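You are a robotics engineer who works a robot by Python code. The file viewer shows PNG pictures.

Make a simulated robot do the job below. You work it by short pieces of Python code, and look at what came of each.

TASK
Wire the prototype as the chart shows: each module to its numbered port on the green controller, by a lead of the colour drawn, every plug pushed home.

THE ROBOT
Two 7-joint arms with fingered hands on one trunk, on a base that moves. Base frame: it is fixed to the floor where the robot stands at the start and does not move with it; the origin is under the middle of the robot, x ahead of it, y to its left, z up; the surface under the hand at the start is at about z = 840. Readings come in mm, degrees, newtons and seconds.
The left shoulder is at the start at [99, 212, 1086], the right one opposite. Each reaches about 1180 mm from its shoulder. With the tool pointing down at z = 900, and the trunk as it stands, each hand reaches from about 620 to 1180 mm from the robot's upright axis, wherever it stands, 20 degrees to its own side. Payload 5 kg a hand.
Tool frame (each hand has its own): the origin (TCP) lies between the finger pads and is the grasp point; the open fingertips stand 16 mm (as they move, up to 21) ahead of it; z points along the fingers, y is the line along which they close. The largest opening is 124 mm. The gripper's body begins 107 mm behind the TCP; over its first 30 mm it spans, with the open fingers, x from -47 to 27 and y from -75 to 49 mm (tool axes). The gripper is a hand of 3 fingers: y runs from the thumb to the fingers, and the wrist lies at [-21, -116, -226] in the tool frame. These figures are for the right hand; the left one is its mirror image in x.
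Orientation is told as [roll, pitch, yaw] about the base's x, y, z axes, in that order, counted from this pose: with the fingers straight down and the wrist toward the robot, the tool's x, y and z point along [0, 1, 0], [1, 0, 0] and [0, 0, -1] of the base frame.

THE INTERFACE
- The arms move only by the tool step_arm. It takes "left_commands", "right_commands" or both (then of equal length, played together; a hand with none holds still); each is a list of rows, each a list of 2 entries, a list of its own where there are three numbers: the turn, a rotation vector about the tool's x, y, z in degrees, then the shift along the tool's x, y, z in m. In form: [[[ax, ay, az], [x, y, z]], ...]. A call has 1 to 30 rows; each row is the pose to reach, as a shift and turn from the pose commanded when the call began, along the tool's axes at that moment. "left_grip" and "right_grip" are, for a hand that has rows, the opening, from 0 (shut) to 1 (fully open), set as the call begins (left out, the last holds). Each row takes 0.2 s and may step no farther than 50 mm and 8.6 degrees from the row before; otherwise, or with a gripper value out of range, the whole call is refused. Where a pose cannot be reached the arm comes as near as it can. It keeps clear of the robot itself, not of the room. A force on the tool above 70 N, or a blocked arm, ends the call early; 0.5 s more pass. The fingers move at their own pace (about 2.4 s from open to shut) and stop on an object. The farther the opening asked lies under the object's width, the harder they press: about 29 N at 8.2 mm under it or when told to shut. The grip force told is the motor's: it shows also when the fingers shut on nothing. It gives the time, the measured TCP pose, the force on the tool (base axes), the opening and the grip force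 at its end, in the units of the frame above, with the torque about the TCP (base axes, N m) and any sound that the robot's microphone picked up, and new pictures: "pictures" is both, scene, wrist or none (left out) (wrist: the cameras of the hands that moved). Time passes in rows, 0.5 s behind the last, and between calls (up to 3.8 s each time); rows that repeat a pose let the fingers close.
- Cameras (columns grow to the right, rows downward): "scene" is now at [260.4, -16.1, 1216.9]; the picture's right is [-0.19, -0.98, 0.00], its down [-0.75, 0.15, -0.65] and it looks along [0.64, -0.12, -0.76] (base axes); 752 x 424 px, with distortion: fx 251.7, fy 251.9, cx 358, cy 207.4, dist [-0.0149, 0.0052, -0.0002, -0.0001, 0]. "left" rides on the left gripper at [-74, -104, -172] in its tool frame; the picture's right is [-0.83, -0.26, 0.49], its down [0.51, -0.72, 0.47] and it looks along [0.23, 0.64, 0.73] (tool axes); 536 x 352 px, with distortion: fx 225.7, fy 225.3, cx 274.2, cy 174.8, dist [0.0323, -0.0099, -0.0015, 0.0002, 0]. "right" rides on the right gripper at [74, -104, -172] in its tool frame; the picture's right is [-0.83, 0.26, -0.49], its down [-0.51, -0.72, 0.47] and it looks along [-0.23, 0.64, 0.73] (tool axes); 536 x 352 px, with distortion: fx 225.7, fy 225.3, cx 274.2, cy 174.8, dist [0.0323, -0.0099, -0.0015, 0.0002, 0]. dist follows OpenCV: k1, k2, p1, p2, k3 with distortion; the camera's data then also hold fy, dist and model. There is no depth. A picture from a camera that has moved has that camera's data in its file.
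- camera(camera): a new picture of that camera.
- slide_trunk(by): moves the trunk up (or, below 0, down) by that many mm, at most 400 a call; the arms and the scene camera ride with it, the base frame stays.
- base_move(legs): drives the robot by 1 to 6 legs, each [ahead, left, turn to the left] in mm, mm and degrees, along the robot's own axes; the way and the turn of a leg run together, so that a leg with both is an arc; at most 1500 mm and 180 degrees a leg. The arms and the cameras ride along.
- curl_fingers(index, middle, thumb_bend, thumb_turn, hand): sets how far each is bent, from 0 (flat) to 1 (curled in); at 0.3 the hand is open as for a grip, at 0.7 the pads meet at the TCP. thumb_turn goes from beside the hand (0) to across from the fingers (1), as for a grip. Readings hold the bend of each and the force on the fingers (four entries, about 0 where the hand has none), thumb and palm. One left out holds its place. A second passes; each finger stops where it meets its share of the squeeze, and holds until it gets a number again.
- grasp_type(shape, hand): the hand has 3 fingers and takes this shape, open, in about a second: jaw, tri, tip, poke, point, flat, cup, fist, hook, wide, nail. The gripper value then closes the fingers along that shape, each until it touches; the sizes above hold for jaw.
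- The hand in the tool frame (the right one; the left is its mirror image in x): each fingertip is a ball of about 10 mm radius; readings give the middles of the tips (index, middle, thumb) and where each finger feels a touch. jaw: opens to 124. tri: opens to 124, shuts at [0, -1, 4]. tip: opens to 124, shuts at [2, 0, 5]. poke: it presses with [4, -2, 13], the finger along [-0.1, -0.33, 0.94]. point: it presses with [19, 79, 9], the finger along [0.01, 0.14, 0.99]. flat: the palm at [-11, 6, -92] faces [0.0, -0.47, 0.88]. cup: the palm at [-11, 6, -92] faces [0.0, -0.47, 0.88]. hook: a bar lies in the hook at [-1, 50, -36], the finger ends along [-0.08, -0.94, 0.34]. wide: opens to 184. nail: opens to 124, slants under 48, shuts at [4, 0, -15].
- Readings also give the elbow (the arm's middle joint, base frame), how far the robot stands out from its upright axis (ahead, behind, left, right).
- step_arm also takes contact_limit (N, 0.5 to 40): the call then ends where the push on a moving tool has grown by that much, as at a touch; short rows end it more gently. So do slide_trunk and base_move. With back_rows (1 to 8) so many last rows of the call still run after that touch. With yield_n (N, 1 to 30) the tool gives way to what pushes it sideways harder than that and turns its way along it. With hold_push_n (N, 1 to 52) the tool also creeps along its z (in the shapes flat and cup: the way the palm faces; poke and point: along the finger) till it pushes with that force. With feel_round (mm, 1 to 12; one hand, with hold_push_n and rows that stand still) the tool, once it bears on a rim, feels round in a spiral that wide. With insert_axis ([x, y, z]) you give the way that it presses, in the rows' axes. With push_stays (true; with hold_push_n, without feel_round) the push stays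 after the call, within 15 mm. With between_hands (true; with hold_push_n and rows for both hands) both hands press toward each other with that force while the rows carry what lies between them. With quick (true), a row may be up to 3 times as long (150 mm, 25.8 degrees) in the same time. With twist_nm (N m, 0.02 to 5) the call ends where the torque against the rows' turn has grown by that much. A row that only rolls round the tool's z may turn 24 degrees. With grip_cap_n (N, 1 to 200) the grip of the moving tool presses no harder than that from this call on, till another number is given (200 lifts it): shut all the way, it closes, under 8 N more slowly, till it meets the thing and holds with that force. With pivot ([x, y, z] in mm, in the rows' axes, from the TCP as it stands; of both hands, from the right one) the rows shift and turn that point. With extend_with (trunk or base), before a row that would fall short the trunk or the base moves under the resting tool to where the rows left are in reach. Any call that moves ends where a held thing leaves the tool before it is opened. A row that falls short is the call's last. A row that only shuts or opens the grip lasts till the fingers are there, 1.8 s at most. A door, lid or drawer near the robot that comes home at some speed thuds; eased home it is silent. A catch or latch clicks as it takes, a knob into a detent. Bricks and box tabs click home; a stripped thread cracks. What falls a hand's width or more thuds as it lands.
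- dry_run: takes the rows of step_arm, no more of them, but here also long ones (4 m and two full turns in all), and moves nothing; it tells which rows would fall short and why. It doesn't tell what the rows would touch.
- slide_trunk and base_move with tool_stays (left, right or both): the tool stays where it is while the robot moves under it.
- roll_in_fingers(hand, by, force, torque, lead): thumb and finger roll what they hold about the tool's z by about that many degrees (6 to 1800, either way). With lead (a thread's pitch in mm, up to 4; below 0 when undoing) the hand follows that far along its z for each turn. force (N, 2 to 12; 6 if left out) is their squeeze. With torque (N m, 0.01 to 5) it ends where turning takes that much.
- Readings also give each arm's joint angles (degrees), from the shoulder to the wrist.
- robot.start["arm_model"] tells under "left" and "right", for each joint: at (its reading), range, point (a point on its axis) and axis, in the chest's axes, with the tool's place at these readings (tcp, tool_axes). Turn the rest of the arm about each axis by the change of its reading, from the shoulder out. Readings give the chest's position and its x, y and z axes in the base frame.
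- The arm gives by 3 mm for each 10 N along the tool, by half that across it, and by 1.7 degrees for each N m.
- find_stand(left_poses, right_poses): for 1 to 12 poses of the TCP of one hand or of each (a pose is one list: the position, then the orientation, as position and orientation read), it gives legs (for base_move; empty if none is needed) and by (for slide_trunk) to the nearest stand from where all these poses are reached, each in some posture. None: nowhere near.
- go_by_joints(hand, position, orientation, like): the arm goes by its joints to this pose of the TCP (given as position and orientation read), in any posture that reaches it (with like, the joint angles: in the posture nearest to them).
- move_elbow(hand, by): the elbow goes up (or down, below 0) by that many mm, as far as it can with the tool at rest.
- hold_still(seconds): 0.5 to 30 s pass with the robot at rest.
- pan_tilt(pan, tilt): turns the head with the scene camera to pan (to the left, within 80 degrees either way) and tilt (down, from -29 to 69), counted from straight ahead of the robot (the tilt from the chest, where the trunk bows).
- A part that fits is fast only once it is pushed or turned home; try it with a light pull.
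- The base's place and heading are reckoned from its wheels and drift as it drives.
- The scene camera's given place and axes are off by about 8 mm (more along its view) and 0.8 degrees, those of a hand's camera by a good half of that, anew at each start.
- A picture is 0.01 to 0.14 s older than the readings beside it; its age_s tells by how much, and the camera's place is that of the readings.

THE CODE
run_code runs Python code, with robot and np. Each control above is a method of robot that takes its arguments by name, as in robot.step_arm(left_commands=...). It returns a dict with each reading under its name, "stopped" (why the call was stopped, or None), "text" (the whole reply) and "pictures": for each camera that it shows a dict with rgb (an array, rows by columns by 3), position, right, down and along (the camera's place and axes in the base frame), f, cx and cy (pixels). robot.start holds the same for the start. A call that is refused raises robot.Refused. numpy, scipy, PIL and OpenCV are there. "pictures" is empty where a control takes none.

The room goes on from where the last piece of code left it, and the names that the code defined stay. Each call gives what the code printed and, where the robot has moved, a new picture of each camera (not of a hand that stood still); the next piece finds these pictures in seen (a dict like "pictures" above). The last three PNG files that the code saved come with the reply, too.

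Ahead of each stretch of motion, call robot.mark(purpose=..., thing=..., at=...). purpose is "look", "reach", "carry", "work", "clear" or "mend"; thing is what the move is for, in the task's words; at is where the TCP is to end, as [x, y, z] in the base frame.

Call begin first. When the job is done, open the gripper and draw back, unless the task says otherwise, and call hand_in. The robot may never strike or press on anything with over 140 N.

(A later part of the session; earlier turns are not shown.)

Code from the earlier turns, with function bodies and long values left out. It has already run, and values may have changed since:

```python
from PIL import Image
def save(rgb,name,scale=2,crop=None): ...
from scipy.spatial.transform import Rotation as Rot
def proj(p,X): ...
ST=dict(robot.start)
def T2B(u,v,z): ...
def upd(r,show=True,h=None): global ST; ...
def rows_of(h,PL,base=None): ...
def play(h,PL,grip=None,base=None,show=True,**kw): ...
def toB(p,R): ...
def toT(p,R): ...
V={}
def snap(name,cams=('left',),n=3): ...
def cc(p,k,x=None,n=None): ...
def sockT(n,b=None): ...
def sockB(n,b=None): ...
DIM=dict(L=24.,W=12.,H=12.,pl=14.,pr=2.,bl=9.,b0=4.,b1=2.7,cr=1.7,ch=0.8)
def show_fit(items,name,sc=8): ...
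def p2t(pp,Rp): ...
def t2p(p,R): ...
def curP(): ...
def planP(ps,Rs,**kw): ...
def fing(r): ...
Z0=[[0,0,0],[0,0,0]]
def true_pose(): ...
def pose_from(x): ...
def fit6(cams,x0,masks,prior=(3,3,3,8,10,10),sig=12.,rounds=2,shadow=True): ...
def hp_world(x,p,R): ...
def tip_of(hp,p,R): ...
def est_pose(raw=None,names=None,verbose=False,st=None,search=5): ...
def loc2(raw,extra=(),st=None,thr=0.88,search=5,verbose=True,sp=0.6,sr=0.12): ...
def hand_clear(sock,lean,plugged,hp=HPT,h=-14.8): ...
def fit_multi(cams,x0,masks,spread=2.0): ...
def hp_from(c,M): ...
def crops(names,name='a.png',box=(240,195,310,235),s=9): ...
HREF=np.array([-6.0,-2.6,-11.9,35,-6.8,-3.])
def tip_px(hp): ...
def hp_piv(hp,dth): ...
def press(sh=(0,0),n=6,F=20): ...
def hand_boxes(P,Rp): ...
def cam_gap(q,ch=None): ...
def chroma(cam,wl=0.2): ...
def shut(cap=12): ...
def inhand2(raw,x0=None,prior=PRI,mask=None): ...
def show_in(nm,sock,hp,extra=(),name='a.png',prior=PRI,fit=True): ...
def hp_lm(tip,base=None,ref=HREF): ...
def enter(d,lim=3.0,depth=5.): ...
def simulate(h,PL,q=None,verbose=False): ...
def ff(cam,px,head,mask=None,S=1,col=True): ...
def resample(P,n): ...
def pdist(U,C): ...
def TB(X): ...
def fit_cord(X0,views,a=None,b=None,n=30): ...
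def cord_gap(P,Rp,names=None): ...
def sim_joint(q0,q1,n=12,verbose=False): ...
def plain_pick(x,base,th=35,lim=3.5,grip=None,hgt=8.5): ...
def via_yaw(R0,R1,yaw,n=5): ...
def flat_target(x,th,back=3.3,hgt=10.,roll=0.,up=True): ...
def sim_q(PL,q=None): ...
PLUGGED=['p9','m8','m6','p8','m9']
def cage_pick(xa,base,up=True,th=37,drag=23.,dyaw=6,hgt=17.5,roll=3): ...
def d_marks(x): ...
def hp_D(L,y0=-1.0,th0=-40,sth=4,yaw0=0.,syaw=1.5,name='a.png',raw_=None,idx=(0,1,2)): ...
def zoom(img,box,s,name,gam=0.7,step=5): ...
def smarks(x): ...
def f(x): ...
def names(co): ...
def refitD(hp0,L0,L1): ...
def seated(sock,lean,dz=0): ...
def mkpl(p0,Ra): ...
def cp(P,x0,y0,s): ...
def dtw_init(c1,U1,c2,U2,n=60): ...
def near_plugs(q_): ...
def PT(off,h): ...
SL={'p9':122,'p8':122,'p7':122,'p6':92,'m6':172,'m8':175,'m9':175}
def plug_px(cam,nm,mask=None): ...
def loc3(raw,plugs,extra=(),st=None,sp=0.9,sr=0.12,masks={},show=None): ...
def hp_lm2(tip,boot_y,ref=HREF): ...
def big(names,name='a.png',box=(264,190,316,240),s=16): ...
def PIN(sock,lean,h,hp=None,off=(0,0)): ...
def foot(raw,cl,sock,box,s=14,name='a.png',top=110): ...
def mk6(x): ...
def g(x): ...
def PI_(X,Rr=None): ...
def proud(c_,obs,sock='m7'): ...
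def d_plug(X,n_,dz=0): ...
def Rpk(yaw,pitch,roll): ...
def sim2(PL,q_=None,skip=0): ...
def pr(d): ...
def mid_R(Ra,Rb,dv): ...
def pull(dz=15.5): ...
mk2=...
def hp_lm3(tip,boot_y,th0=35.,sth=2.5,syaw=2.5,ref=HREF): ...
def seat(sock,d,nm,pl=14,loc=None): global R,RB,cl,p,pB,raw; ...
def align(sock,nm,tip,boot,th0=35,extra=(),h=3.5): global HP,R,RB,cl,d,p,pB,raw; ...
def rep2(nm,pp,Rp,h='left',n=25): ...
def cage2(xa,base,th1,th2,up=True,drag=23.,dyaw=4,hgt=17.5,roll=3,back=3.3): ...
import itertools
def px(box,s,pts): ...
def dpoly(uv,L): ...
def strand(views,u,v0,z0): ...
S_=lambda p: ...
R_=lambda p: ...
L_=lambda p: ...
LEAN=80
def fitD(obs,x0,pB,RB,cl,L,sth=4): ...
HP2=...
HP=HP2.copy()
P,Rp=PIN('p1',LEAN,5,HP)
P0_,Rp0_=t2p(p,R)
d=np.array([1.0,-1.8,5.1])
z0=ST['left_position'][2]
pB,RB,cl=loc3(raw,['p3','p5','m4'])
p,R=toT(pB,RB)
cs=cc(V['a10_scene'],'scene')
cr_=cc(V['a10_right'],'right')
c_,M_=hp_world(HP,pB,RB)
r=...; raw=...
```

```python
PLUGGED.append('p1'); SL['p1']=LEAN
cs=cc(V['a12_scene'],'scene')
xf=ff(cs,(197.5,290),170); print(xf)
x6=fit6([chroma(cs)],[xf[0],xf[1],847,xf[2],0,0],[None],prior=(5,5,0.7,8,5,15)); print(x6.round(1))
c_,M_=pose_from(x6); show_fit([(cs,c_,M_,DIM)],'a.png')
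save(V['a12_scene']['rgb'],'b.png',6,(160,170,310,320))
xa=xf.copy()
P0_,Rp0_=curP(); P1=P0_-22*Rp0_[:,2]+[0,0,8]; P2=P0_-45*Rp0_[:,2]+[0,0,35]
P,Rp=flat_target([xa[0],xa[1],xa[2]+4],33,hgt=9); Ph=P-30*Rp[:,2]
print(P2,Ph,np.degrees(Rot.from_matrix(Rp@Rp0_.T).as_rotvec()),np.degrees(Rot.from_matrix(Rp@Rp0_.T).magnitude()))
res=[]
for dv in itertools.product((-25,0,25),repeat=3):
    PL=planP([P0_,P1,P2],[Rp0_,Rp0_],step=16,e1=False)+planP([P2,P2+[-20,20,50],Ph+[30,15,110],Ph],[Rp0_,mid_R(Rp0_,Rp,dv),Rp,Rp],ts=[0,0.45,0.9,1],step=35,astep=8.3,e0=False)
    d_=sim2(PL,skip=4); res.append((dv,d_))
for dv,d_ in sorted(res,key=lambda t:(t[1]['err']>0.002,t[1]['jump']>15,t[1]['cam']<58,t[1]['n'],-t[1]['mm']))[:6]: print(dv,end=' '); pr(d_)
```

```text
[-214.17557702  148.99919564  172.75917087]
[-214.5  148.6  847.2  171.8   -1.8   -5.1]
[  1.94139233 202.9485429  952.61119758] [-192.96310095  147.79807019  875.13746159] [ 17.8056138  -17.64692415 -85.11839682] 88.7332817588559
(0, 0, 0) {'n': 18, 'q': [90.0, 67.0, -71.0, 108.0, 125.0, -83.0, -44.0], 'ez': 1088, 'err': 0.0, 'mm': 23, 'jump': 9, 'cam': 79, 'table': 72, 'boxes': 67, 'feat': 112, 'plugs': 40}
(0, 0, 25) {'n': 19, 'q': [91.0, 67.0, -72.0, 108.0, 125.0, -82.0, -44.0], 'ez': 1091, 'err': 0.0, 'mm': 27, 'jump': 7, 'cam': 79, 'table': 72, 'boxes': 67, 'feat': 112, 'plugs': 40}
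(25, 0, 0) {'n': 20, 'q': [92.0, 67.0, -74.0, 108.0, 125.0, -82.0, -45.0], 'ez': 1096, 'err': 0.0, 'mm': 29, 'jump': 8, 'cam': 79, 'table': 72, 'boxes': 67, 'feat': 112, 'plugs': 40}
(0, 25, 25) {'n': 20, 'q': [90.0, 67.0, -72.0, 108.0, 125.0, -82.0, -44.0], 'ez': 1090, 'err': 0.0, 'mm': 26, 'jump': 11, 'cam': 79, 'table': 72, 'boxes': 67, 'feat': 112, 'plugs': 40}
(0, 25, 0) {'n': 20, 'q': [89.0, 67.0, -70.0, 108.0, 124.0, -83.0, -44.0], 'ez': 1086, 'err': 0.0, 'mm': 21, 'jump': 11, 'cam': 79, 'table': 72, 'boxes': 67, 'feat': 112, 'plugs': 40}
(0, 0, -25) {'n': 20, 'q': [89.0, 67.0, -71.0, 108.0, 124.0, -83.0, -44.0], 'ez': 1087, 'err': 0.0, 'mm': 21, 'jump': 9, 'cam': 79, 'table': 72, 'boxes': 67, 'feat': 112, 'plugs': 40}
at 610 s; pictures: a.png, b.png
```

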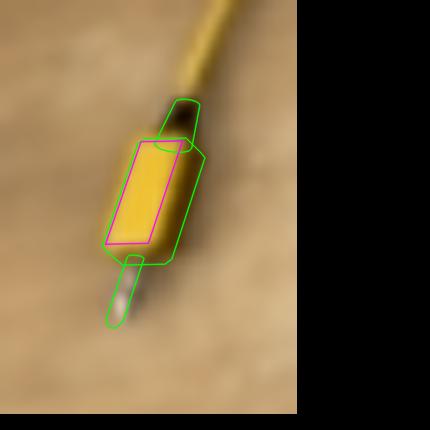

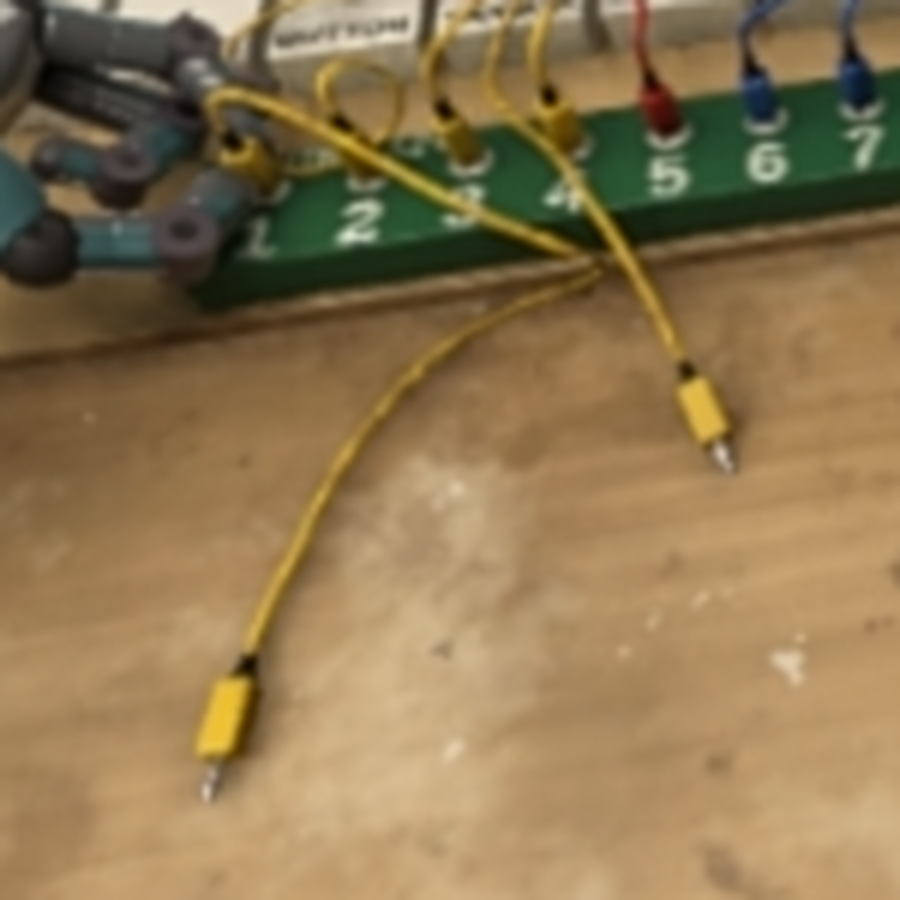

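```python
robot.mark(purpose='clear',thing='yellow plug in port 1',at=[float(v) for v in toB(*p2t(P2,Rp0_))[0]])
r=robot.step_arm(left_commands=[Z0],left_grip=22/124); upd(r,True,'left')
P0_,Rp0_=curP(); P1=P0_-22*Rp0_[:,2]+[0,0,8]; P2=P0_-45*Rp0_[:,2]+[0,0,35]
PL=planP([P0_,P1,P2],[Rp0_,Rp0_],step=16,e1=False)+planP([P2,P2+[-20,20,50],Ph+[30,15,110],Ph],[Rp0_,mid_R(Rp0_,Rp,[8,0,10]),Rp,Rp],ts=[0,0.45,0.9,1],step=35,astep=8.3,e0=False)
pr(sim2(PL,skip=4))
dr=robot.dry_run(left_commands=rows_of('left',PL,true_pose())); print(dr['text'][:200])
if dr['text'].startswith('every row'):
    robot.mark(purpose='reach',thing="free end of port 1's yellow lead",at=[float(v) for v in PL[-1][0]])
    r=play('left',PL,base=true_pose())
    raw=snap('b1',('left','scene','right'),4); pB,RB,cl=loc2(raw)
    save(raw['rgb'],'a.png',6,(220,150,370,280))
    save(V['b1_right']['rgb'],'c.png',6,(0,120,170,270))
```

```text
left t 611.6 p [846.5, -82.8, 879.4] o [-55.8, -1.0, -20.5] F [-0.3, 0.1, 0.7] w 23.8 g 0.0 q [85.2, 76.5, -74.3, 106.8, 132.6, -20.2, 4.2] elb [502.3, 441.9, 1116.6]
  | left joints allow a turn about the tool's z of: [0.0, 0.0]
{'n': 19, 'q': [91.0, 67.0, -72.0, 108.0, 125.0, -82.0, -44.0], 'ez': 1092, 'err': 0.0, 'mm': 29, 'jump': 8, 'cam': 79, 'table': 72, 'boxes': 67, 'feat': 112, 'plugs': 40}
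every row is in reach
left fingertips at the last pose, as now bent (base frame): [[655.0, -52.0, 877.0], [699.0, -39.0, 903.0], [670.0, -11.0, 876.0]]
left t 616.1 p [657.8, -29.8, 859.3] o [-32.9, -0.6, -107.2] F [-0.5, 0.6, 0.8] w 23.4 g 0.0 q [90.4, 67.0, -72.1, 107.3, 124.9, -82.4, -44.7] elb [560.5, 389.3, 1093.0]
  | left joints allow a turn about the tool's z of: [130.0, -220.0]
no sockets
at 616 s; pictures: scene, left, a.png, c.png
```

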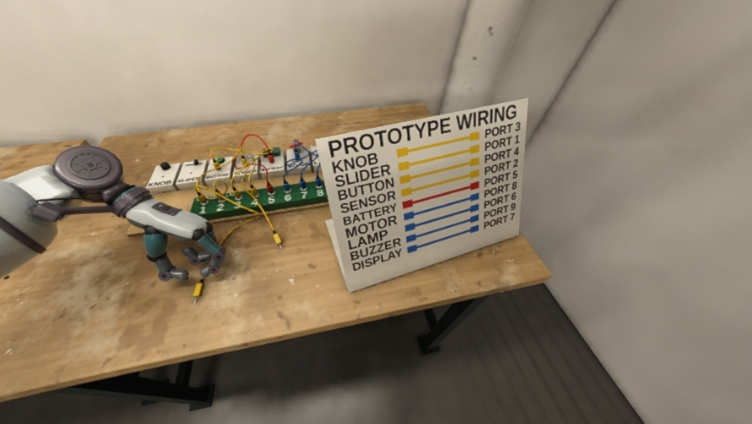

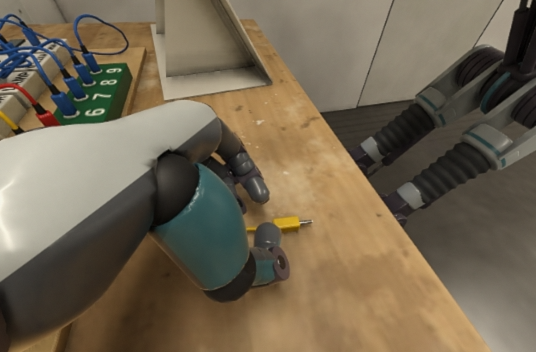

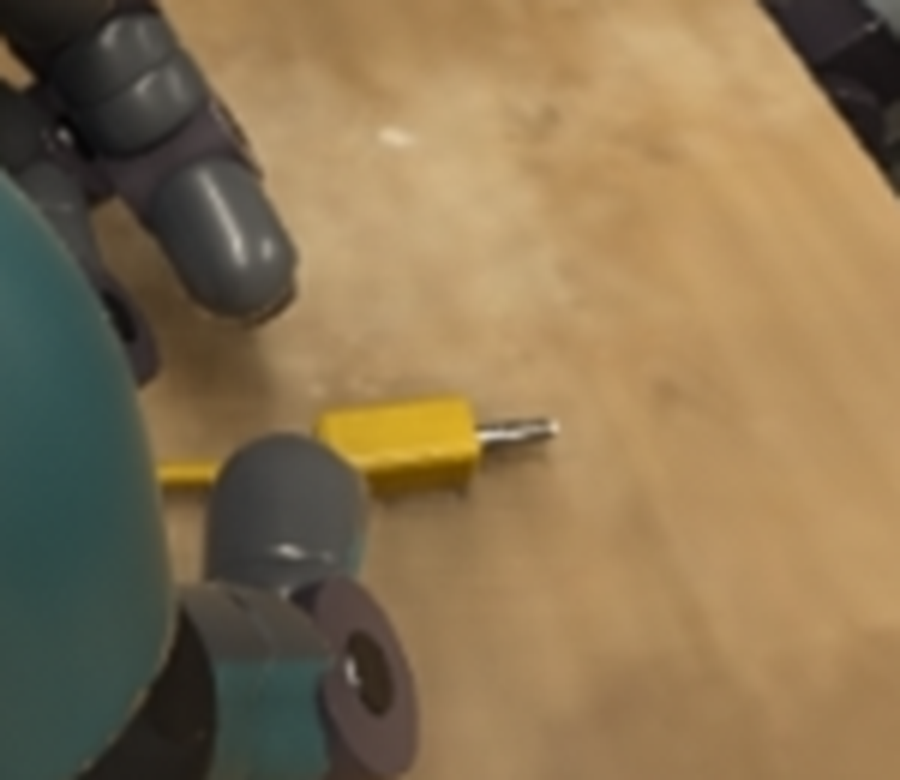

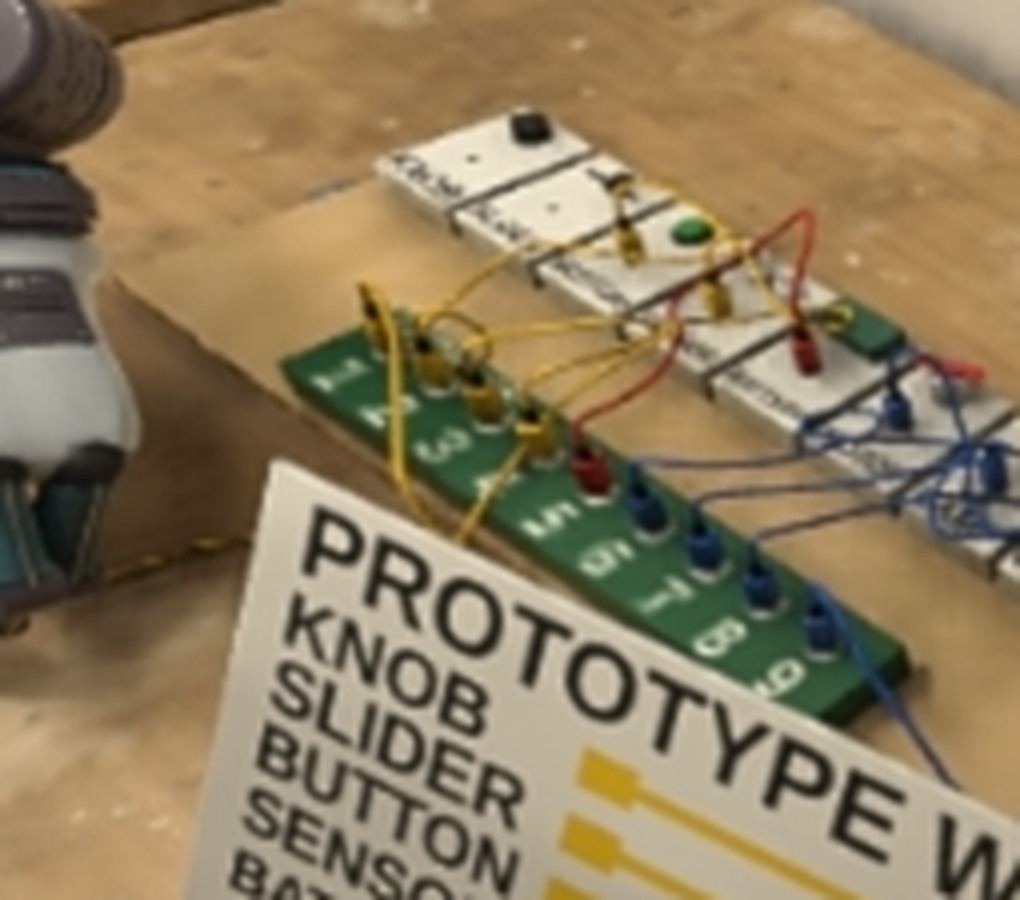

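```python
xa=ff(cl,(286,224),172,mk2); print(xa)
P0_,Rp0_=t2p(*toT(pB,RB))
P,Rp=flat_target([xa[0],xa[1],xa[2]+3],35,back=2.8,hgt=8.8)
PL=planP([P0_,P+[0,0,7]-5*Rp[:,2],P],[Rp0_,Rp,Rp],ts=[0,0.6,1],step=10); pr(sim2(PL))
if np.linalg.norm(xa[:2]-[-214,149])<5:
    r=play('left',PL,base=(pB,RB),contact_limit=3.5); fing(r)
    raw=snap('b2',('left',),4); big(['b2'],'a.png',box=(240,185,315,245),s=11)
```

```text
[-213.28879419  147.65212297  174.51931838]
{'n': 5, 'q': [88.0, 68.0, -73.0, 108.0, 124.0, -81.0, -45.0], 'ez': 1085, 'err': 0.0, 'mm': 32, 'jump': 0, 'cam': 80, 'table': 45, 'boxes': 73, 'plugs': 80}
left t 617.9 p [640.5, -26.7, 837.3] o [-35.0, -0.2, -106.3] F [0.1, 0.0, 1.0] w 23.7 g 0.1 q [88.0, 67.4, -72.8, 108.1, 124.2, -80.7, -44.3] elb [553.2, 397.1, 1084.4]
  | left joints allow a turn about the tool's z of: [130.0, -220.0]
   tips [[-5.2, 21.0, -14.9], [13.0, -4.4, -56.4], [-3.2, -22.3, -17.2]] ff [0.0, 0.1, 0.0, 0.0, 0.7, 0.0] T [0.02, -0.01, -0.01] {'left_touch': [None, None, [3.2, -24.0, -6.9]]}
at 618 s; pictures: scene, left, a.png
```

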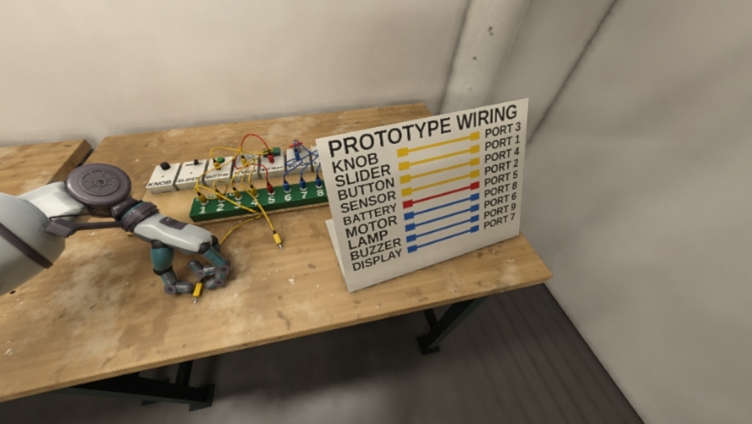

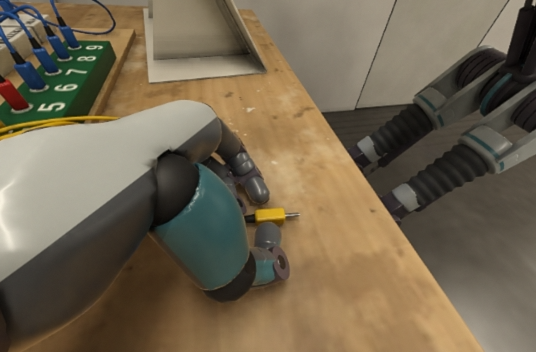

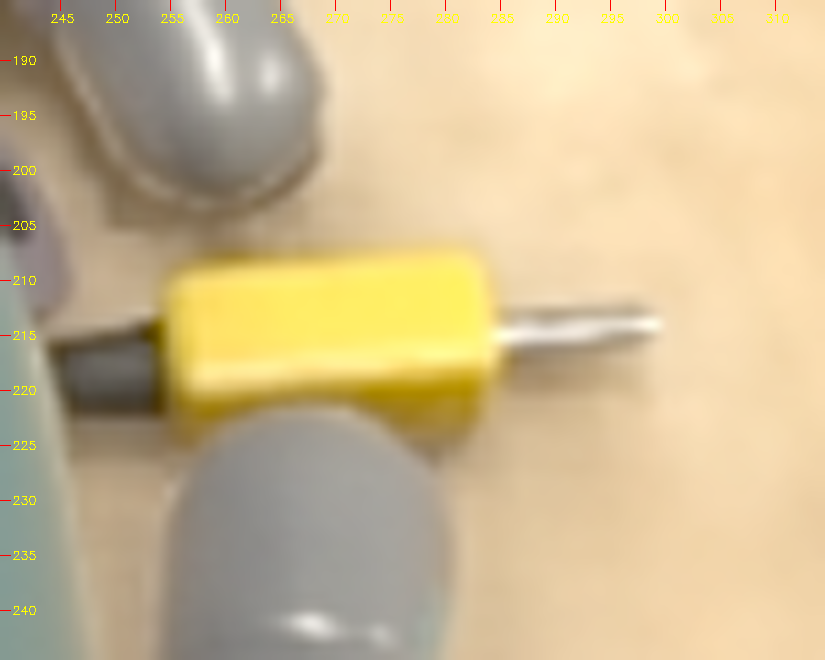

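```python
r=shut(14)
raw=snap('b3',('left',),4); big(['b3'],'a.png',box=(240,185,315,245),s=11)
HP=np.array(HREF,float)
P0_,Rp0_=curP()
for LEAN in (150,158,165):
  Pf,Rf=PIN('m2',LEAN,24,HP)
  for dv in ([0,0,0],[0,0,15]):
    ps=[P0_,P0_+[10,0,90],np.array([-150,165,1120]),np.array([0,200,1140]),Pf+[-22,0,130],Pf+[-4,0,40],Pf]
    PL=planP(ps,[Rp0_,Rp0_,mid_R(Rp0_,Rf,dv),Rf,Rf],ts=[0,0.08,0.42,0.8,1])
    d_=sim2(PL,skip=3); print(LEAN,dv,end=' '); pr(d_)
  Pe,Re=PIN('m2',LEAN,-14.5,HP); d2=sim2(planP([Pf,Pe],[Rf,Re],step=10),d_['q']); pr(d2); print(near_plugs(d2['q']))
```

```text
left t 620.2 p [639.7, -26.7, 836.2] o [-34.9, -0.1, -106.2] F [1.1, 0.5, 3.5] w 6.9 g 14.3 q [87.9, 67.4, -72.8, 108.0, 124.1, -80.7, -44.3] elb [554.2, 394.4, 1085.6]
  | left joints allow a turn about the tool's z of: [130.0, -220.0]
   tips [[-6.2, 11.3, -15.6], [11.9, -3.5, -71.4], [-2.9, -15.3, -16.6]] ff [10.3, 0.0, 0.0, 0.0, 13.2, 0.0] T [0.03, 0.01, 0.01] {'left_touch': [[-4.0, 4.2, -12.9], None, [-2.3, -10.6, -12.1]]}
150 [0, 0, 0] {'n': 19, 'q': [81.0, 58.0, -46.0, 79.0, 132.0, -69.0, -136.0], 'ez': 1034, 'err': 0.0, 'mm': 28, 'jump': 10, 'cam': 58, 'table': 93, 'boxes': 43, 'feat': 35, 'plugs': 39}
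150 [0, 0, 15] {'n': 20, 'q': [82.0, 58.0, -47.0, 79.0, 133.0, -68.0, -137.0], 'ez': 1038, 'err': 0.0, 'mm': 30, 'jump': 10, 'cam': 76, 'table': 93, 'boxes': 43, 'feat': 35, 'plugs': 39}
{'n': 6, 'q': [80.0, 57.0, -47.0, 78.0, 133.0, -68.0, -140.0], 'ez': 1024, 'err': 0.0, 'mm': 31, 'jump': 0, 'cam': 99, 'table': 55, 'boxes': 5, 'feat': 8, 'plugs': 33}
[]
158 [0, 0, 0] {'n': 19, 'q': [79.0, 61.0, -46.0, 85.0, 131.0, -58.0, -131.0], 'ez': 1040, 'err': 0.0, 'mm': 29, 'jump': 10, 'cam': 64, 'table': 93, 'boxes': 43, 'feat': 36, 'plugs': 35}
158 [0, 0, 15] {'n': 20, 'q': [80.0, 61.0, -48.0, 85.0, 132.0, -58.0, -132.0], 'ez': 1044, 'err': 0.0, 'mm': 29, 'jump': 11, 'cam': 81, 'table': 93, 'boxes': 43, 'feat': 36, 'plugs': 35}
{'n': 6, 'q': [77.0, 60.0, -48.0, 84.0, 132.0, -57.0, -135.0], 'ez': 1029, 'err': 0.0, 'mm': 32, 'jump': 0, 'cam': 99, 'table': 55, 'boxes': 5, 'feat': 13, 'plugs': 29}
[]
165 [0, 0, 0] {'n': 19, 'q': [78.0, 63.0, -47.0, 90.0, 128.0, -49.0, -126.0], 'ez': 1047, 'err': 0.0, 'mm': 30, 'jump': 10, 'cam': 68, 'table': 93, 'boxes': 43, 'feat': 37, 'plugs': 32}
165 [0, 0, 15] {'n': 19, 'q': [79.0, 63.0, -49.0, 90.0, 129.0, -49.0, -126.0], 'ez': 1051, 'err': 0.0, 'mm': 28, 'jump': 11, 'cam': 85, 'table': 93, 'boxes': 43, 'feat': 37, 'plugs': 32}
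{'n': 6, 'q': [76.0, 62.0, -49.0, 89.0, 130.0, -48.0, -130.0], 'ez': 1035, 'err': 0.0, 'mm': 34, 'jump': 0, 'cam': 99, 'table': 55, 'boxes': 5, 'feat': 17, 'plugs': 25}
[]
at 620 s; pictures: scene, left, a.png
```

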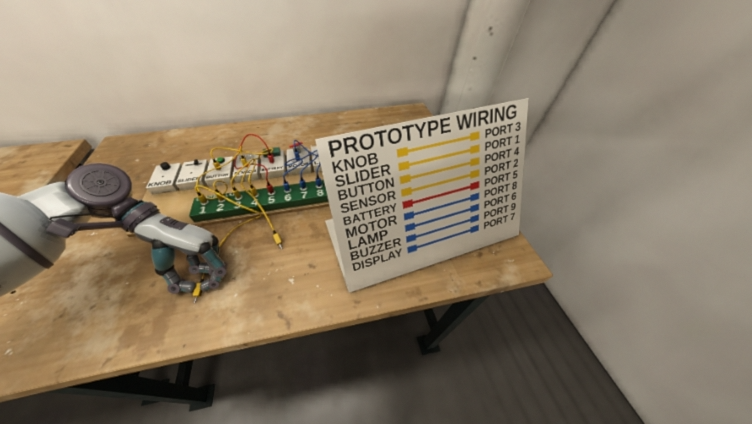

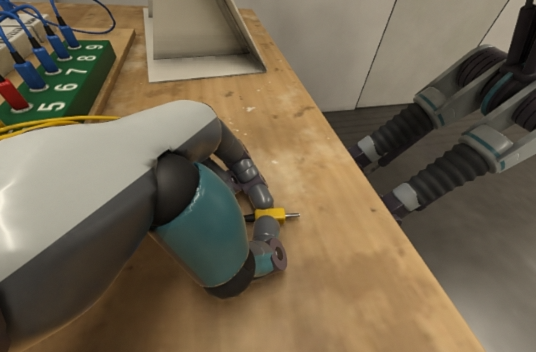

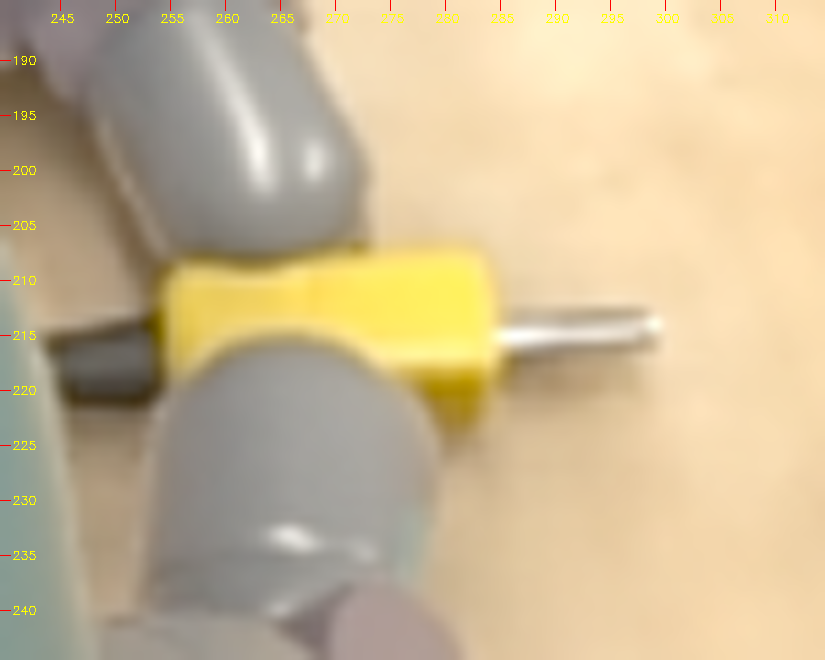

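```python
HP=hp_lm3(np.array([299.6,214.1]),217.7,35)
LEAN=165
Pf,Rf=PIN('m2',LEAN,26,HP)
ps=[P0_,P0_+[10,0,90],np.array([-160,170,1120]),np.array([-10,205,1150]),Pf+[-22,0,130],Pf+[-4,0,40],Pf]
PL=planP(ps,[Rp0_,Rp0_,mid_R(Rp0_,Rf,[0,0,10]),Rf,Rf],ts=[0,0.08,0.42,0.8,1],step=36)
pr(sim2(PL,skip=3))
dr=robot.dry_run(left_commands=rows_of('left',PL,true_pose())); print(dr['text'][:200])
if dr['text'].startswith('every row'):
    robot.mark(purpose='carry',thing="port 1's yellow lead to SLIDER",at=[float(v) for v in PL[-1][0]])
    r=play('left',PL,base=true_pose()); fing(r)
    raw=snap('b4',('left','scene','right'),4)
    big(['b4'],'a.png',box=(240,185,345,250),s=10)
    save(V['b4_scene']['rgb'],'b.png',5,(110,100,310,280))
    save(V['b4_right']['rgb'],'c.png',6,(0,90,170,240))
```

```text
lm3 [ 0.3 -0.2  0.8 -0.5 -1. ] [ -6.1  -3.2 -11.6  35.8  -7.8  -3. ]
{'n': 21, 'q': [79.0, 63.0, -48.0, 90.0, 130.0, -50.0, -125.0], 'ez': 1050, 'err': 0.0, 'mm': 28, 'jump': 11, 'cam': 80, 'table': 96, 'boxes': 45, 'feat': 39, 'plugs': 33}
every row is in reach
left fingertips at the last pose, as now bent (base frame): [[969.0, -70.0, 936.0], [953.0, -33.0, 980.0], [985.0, -48.0, 935.0]]
left t 624.8 p [987.3, -72.0, 928.9] o [54.4, -8.0, -125.9] F [0.1, -0.5, 0.3] w 5.9 g 6.2 q [78.5, 62.9, -47.7, 89.6, 129.4, -49.7, -125.4] elb [556.9, 378.7, 1046.3]
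  | left joints allow a turn about the tool's z of: [190.0, -120.0]
   tips [[-5.7, 11.5, -13.2], [11.5, -2.8, -71.7], [-2.9, -15.3, -16.6]] ff [6.0, 0.1, 0.0, 0.1, 6.0, 0.0] T [-0.02, 0.01, 0.04] {'left_touch': [[-5.0, 4.3, -15.2], None, [-3.8, -8.1, -16.8]]}
at 625 s; pictures: scene, left, a.png, b.png, c.png
```

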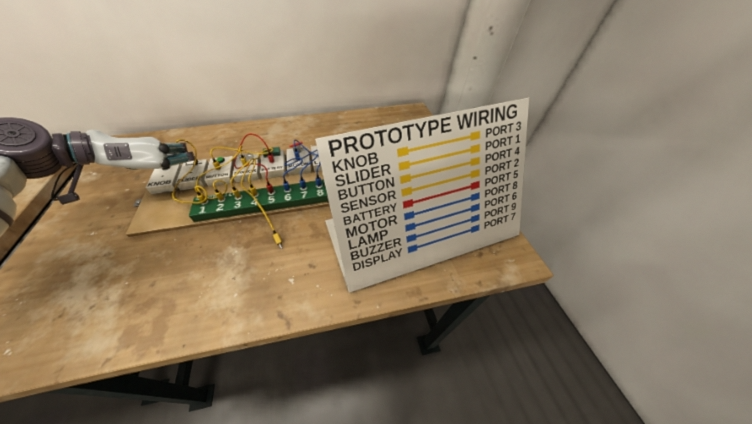

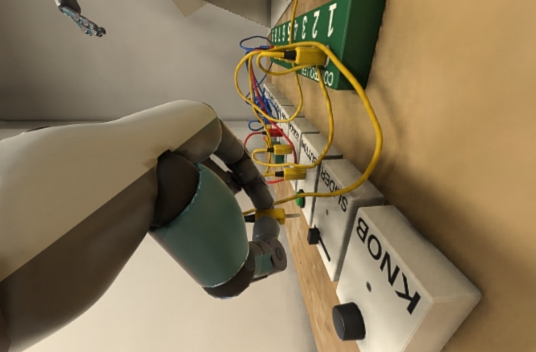

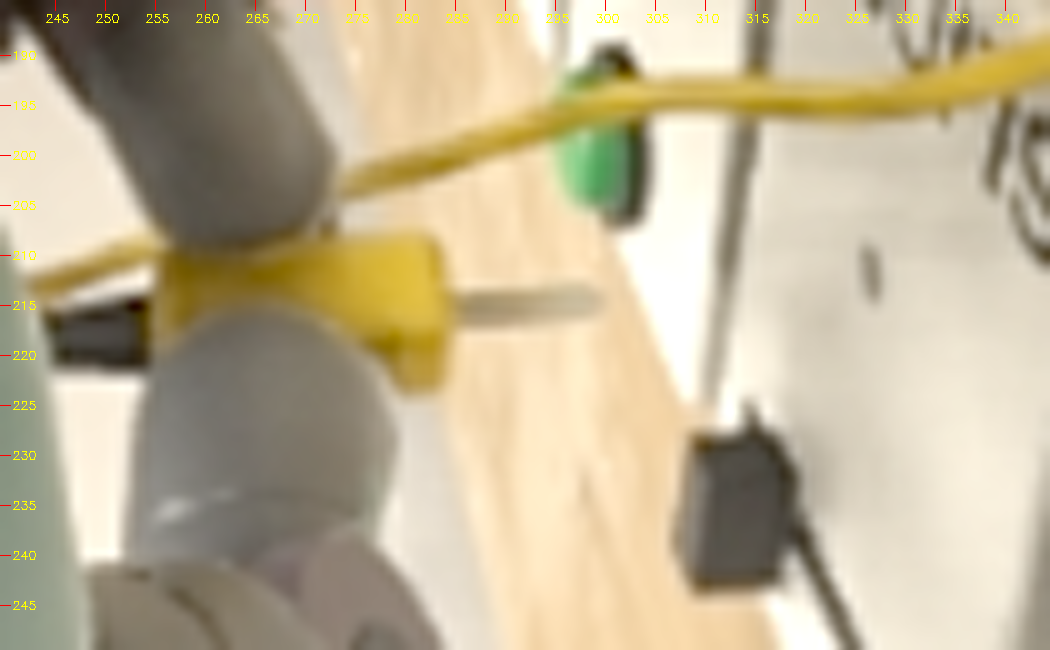

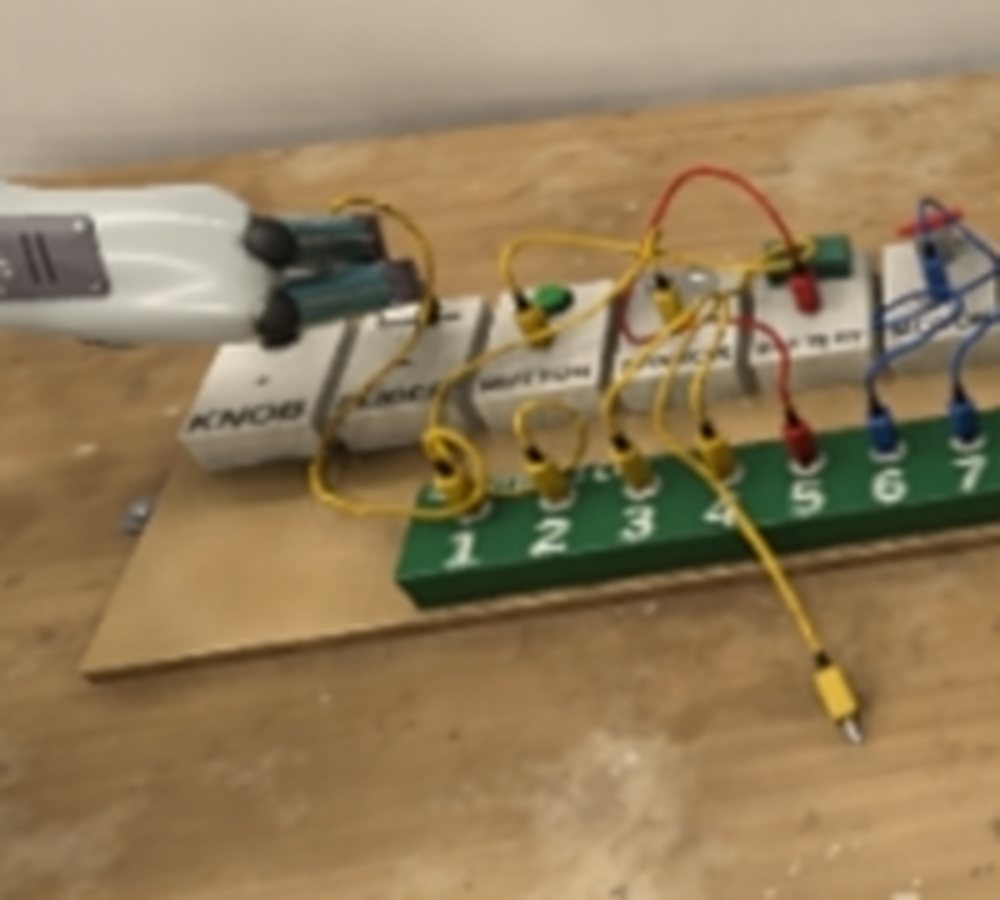

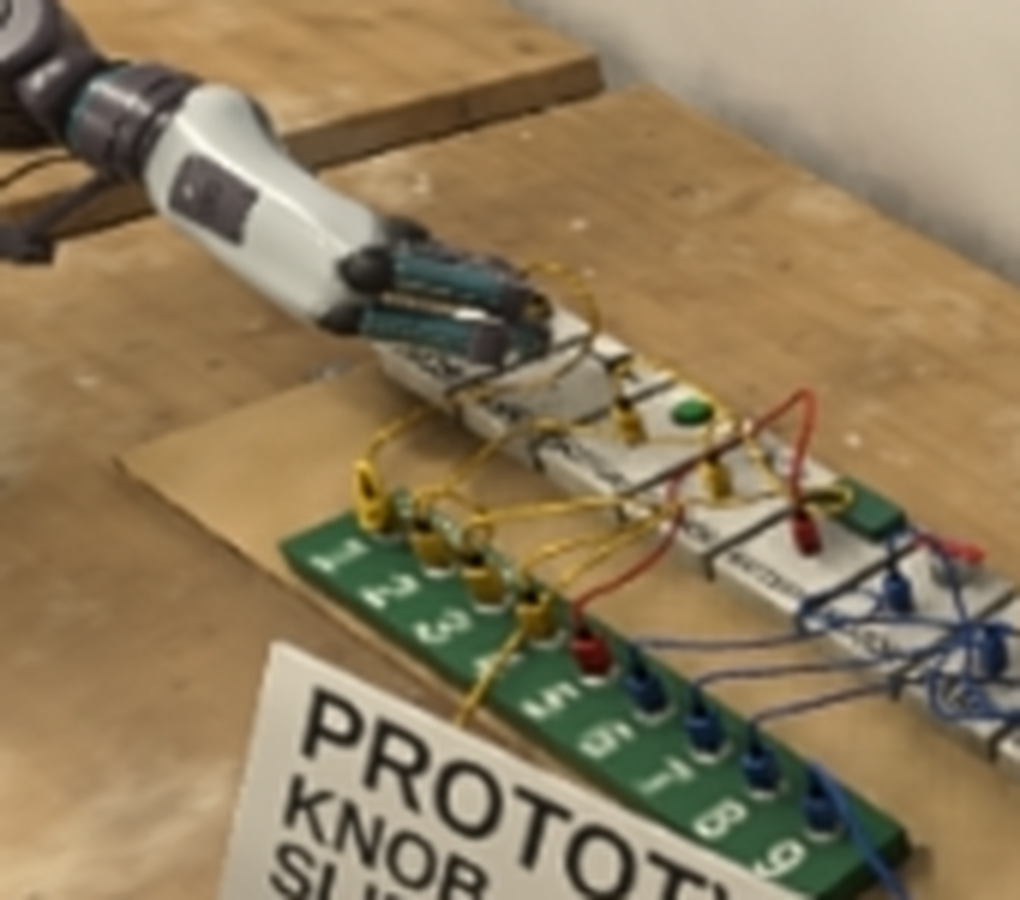

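```python
pB,RB,cl=loc2(raw); p,R=toT(pB,RB)
cs=cc(V['b4_scene'],'scene'); cr_=cc(V['b4_right'],'right')
Image.fromarray(zoom(V['b4_scene'],(160,130,220,210),13,None)).save('a.png')
Image.fromarray(zoom(V['b4_right'],(52,125,112,180),16,None)).save('b.png')
save(raw['rgb'],'c.png',5,(230,30,400,230))
```

```text
n [-0.22  1.05 -0.19 -0.1   0.    0.05] {'m1': [0.2, -0.2], 'm2': [-0.2, -0.1]}
at 625 s; pictures: a.png, b.png, c.png
```

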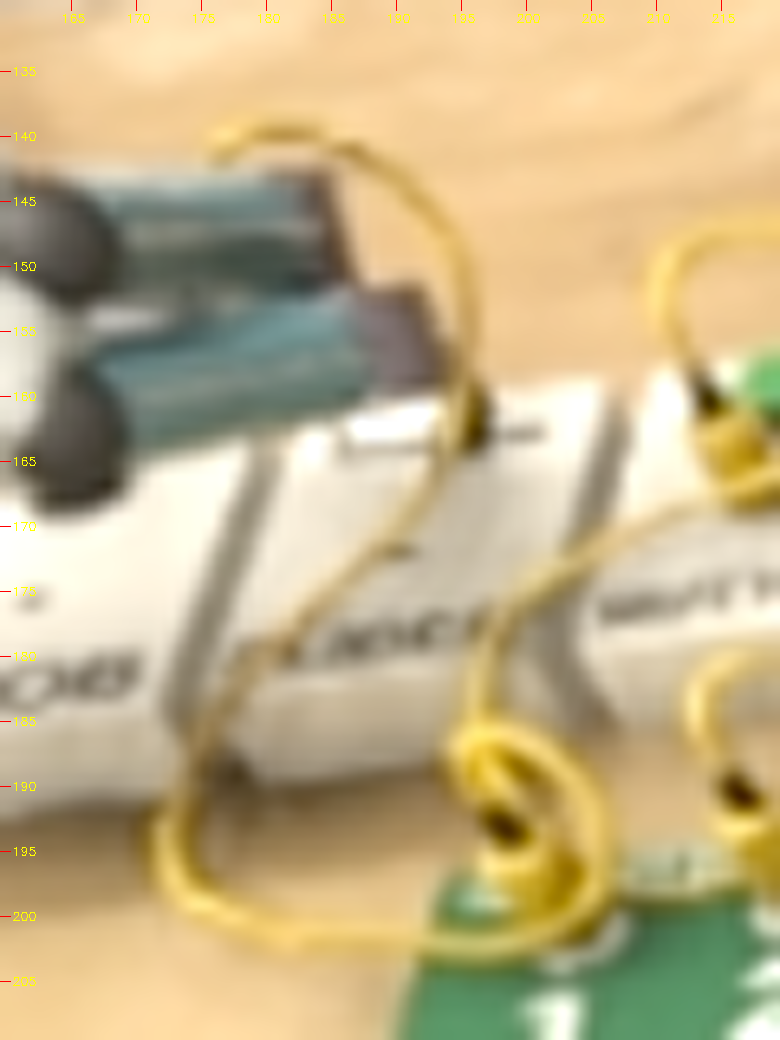

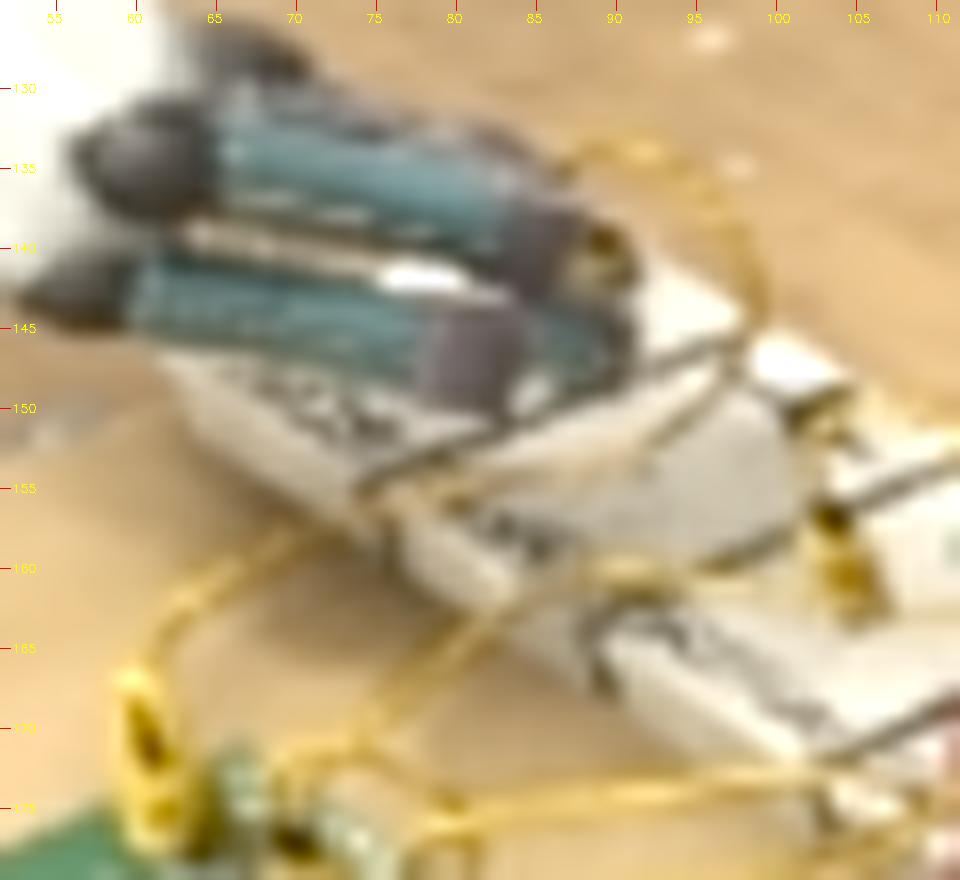

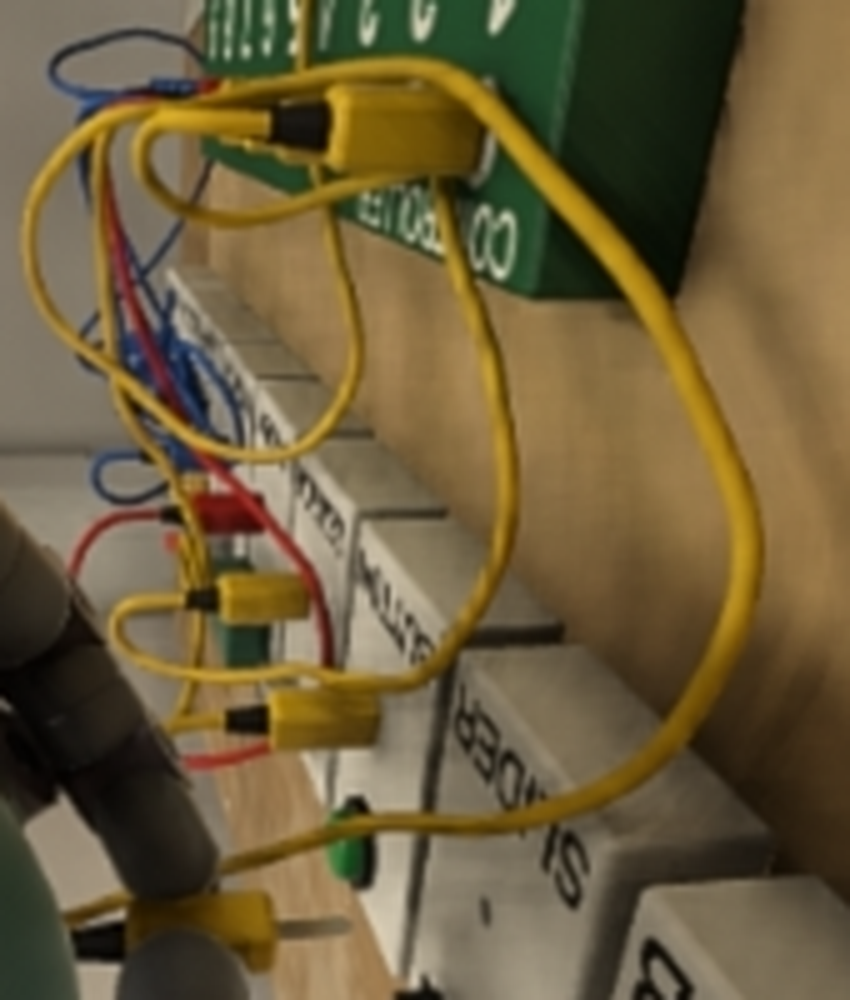

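```python
ys=px((160,130),13,[(215,145),(280,132),(360,155),(430,215),(465,290),(462,390),(440,470),(390,545),(320,610),(250,680),(200,760),(172,840),(195,900),(280,935),(400,940)])
yr=px((52,125),16,[(570,160),(630,145),(690,180),(740,250),(752,320),(715,390),(640,450),(540,475),(430,495),(340,522),(260,565),(180,610),(145,670)])
yl=px((230,30),5,[(70,918),(130,900),(230,870),(330,835),(400,822),(500,822),(580,800),(660,750),(725,660),(748,560),(720,460),(660,320),(570,200),(490,110)])
X0=np.array([[120,216,975],[135,205,985],[142,198,950],[130,200,915],[105,215,895],[75,232,890],[35,235,888],[5,205,886],[-12,170,886.]])
Xc=fit_cord(X0,[(cs,ys),(cr_,yr),(cl,yl)],None,None,n=30); print(Xc.round().astype(int).tolist())
print(np.linalg.norm(Xc[:,:2]-sockT('m2')[:2],axis=1).round())
```

```text
len 300.0 res [np.float64(0.4), np.float64(0.8), np.float64(0.3)]
[[120, 210, 977], [128, 205, 973], [136, 199, 970], [140, 193, 963], [141, 187, 955], [140, 184, 945], [137, 183, 935], [133, 185, 926], [128, 188, 917], [122, 192, 910], [116, 197, 903], [110, 203, 898], [104, 211, 893], [99, 219, 889], [93, 227, 886], [87, 234, 882], [79, 241, 879], [71, 246, 875], [61, 248, 872], [51, 249, 870], [42, 246, 869], [34, 239, 870], [27, 231, 872], [20, 224, 874], [14, 216, 877], [9, 207, 880], [3, 199, 883], [-2, 191, 887], [-7, 183, 891], [-12, 174, 894]]
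[  6.  14.  23.  31.  36.  38.  37.  34.  29.  24.  20.  17.  17.  22.
  29.  38.  48.  57.  67.  76.  84.  89.  94. 100. 106. 112. 118. 124.
 131. 138.]
at 625 s; pictures: none, as the robot has not moved
```

```python
HP=hp_lm3(np.array([299.6,214.5]),218.3,35,sth=4)
pB,RB,cl=loc2(raw); p,R=toT(pB,RB)
d=tip_of(HP,p,R)-sockT('m2'); print(d.round(1),hp_world(HP,p,R)[1][:,0].round(3))
P,Rp=PIN('m2',LEAN,4,HP); P0_,Rp0_=t2p(p,R); print((P-P0_).round(1),np.degrees(Rot.from_matrix(Rp@Rp0_.T).as_rotvec()).round(1))
r=play('left',planP([P0_,P],[Rp0_,Rp],step=10),0,base=(pB,RB),grip_cap_n=16); fing(r)
raw=snap('b5',('left','scene','right'),4); pB,RB,cl=loc2(raw); p,R=toT(pB,RB)
d=tip_of(HP,p,R)-sockT('m2'); print(d.round(1),hp_world(HP,p,R)[1][:,0].round(3),'hole px',proj(cl,[sockB('m2')]).round(1))
big(['b5'],'a.png',box=(245,175,335,240),s=12)
cs=cc(V['b5_scene'],'scene'); cr_=cc(V['b5_right'],'right')
foot(V['b5_scene'],cs,'m2',(165,140,215,190),s=12,name='b.png',top=230)
foot(V['b5_right'],cr_,'m2',(68,130,118,175),s=12,name='c.png',top=230)
```

```text
lm3 [ 0.3 -0.3  1.3 -0.9 -0.4] [ -6.   -3.6 -11.5  36.3  -7.3  -3. ]
n [-0.22  1.05 -0.19 -0.1   0.    0.05] {'m1': [0.2, -0.2], 'm2': [-0.2, -0.1]}
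[ 1.7 -0.8 24.4] [ 0.006 -0.015 -1.   ]
[ -1.5   0.3 -20.4] [ 0.9  0.4 -0. ]
left t 625.9 p [986.6, -68.7, 910.6] o [53.9, -6.9, -125.9] F [-0.4, 0.2, 0.1] w 6.4 g 7.8 q [77.2, 62.7, -47.8, 89.4, 128.4, -49.5, -126.2] elb [558.1, 380.9, 1042.3]
  | left joints allow a turn about the tool's z of: [190.0, -130.0]
   tips [[-6.3, 10.9, -14.5], [11.5, -2.8, -71.7], [-2.9, -15.3, -16.6]] ff [6.8, 0.1, 0.0, 0.1, 6.9, 0.0] T [0.0, -0.02, 0.01] {'left_touch': [[-5.5, 4.2, -14.6], None, [-3.9, -8.2, -15.7]]}
n [ 0.26  0.85 -0.46 -0.1   0.04  0.01] {'m1': [-0.1, -0.3]}
[-1.5  2.1  5.4] [ 0.003  0.005 -1.   ] hole px [[304.7 213.9]]
at 626 s; pictures: scene, left, a.png, b.png, c.png
```

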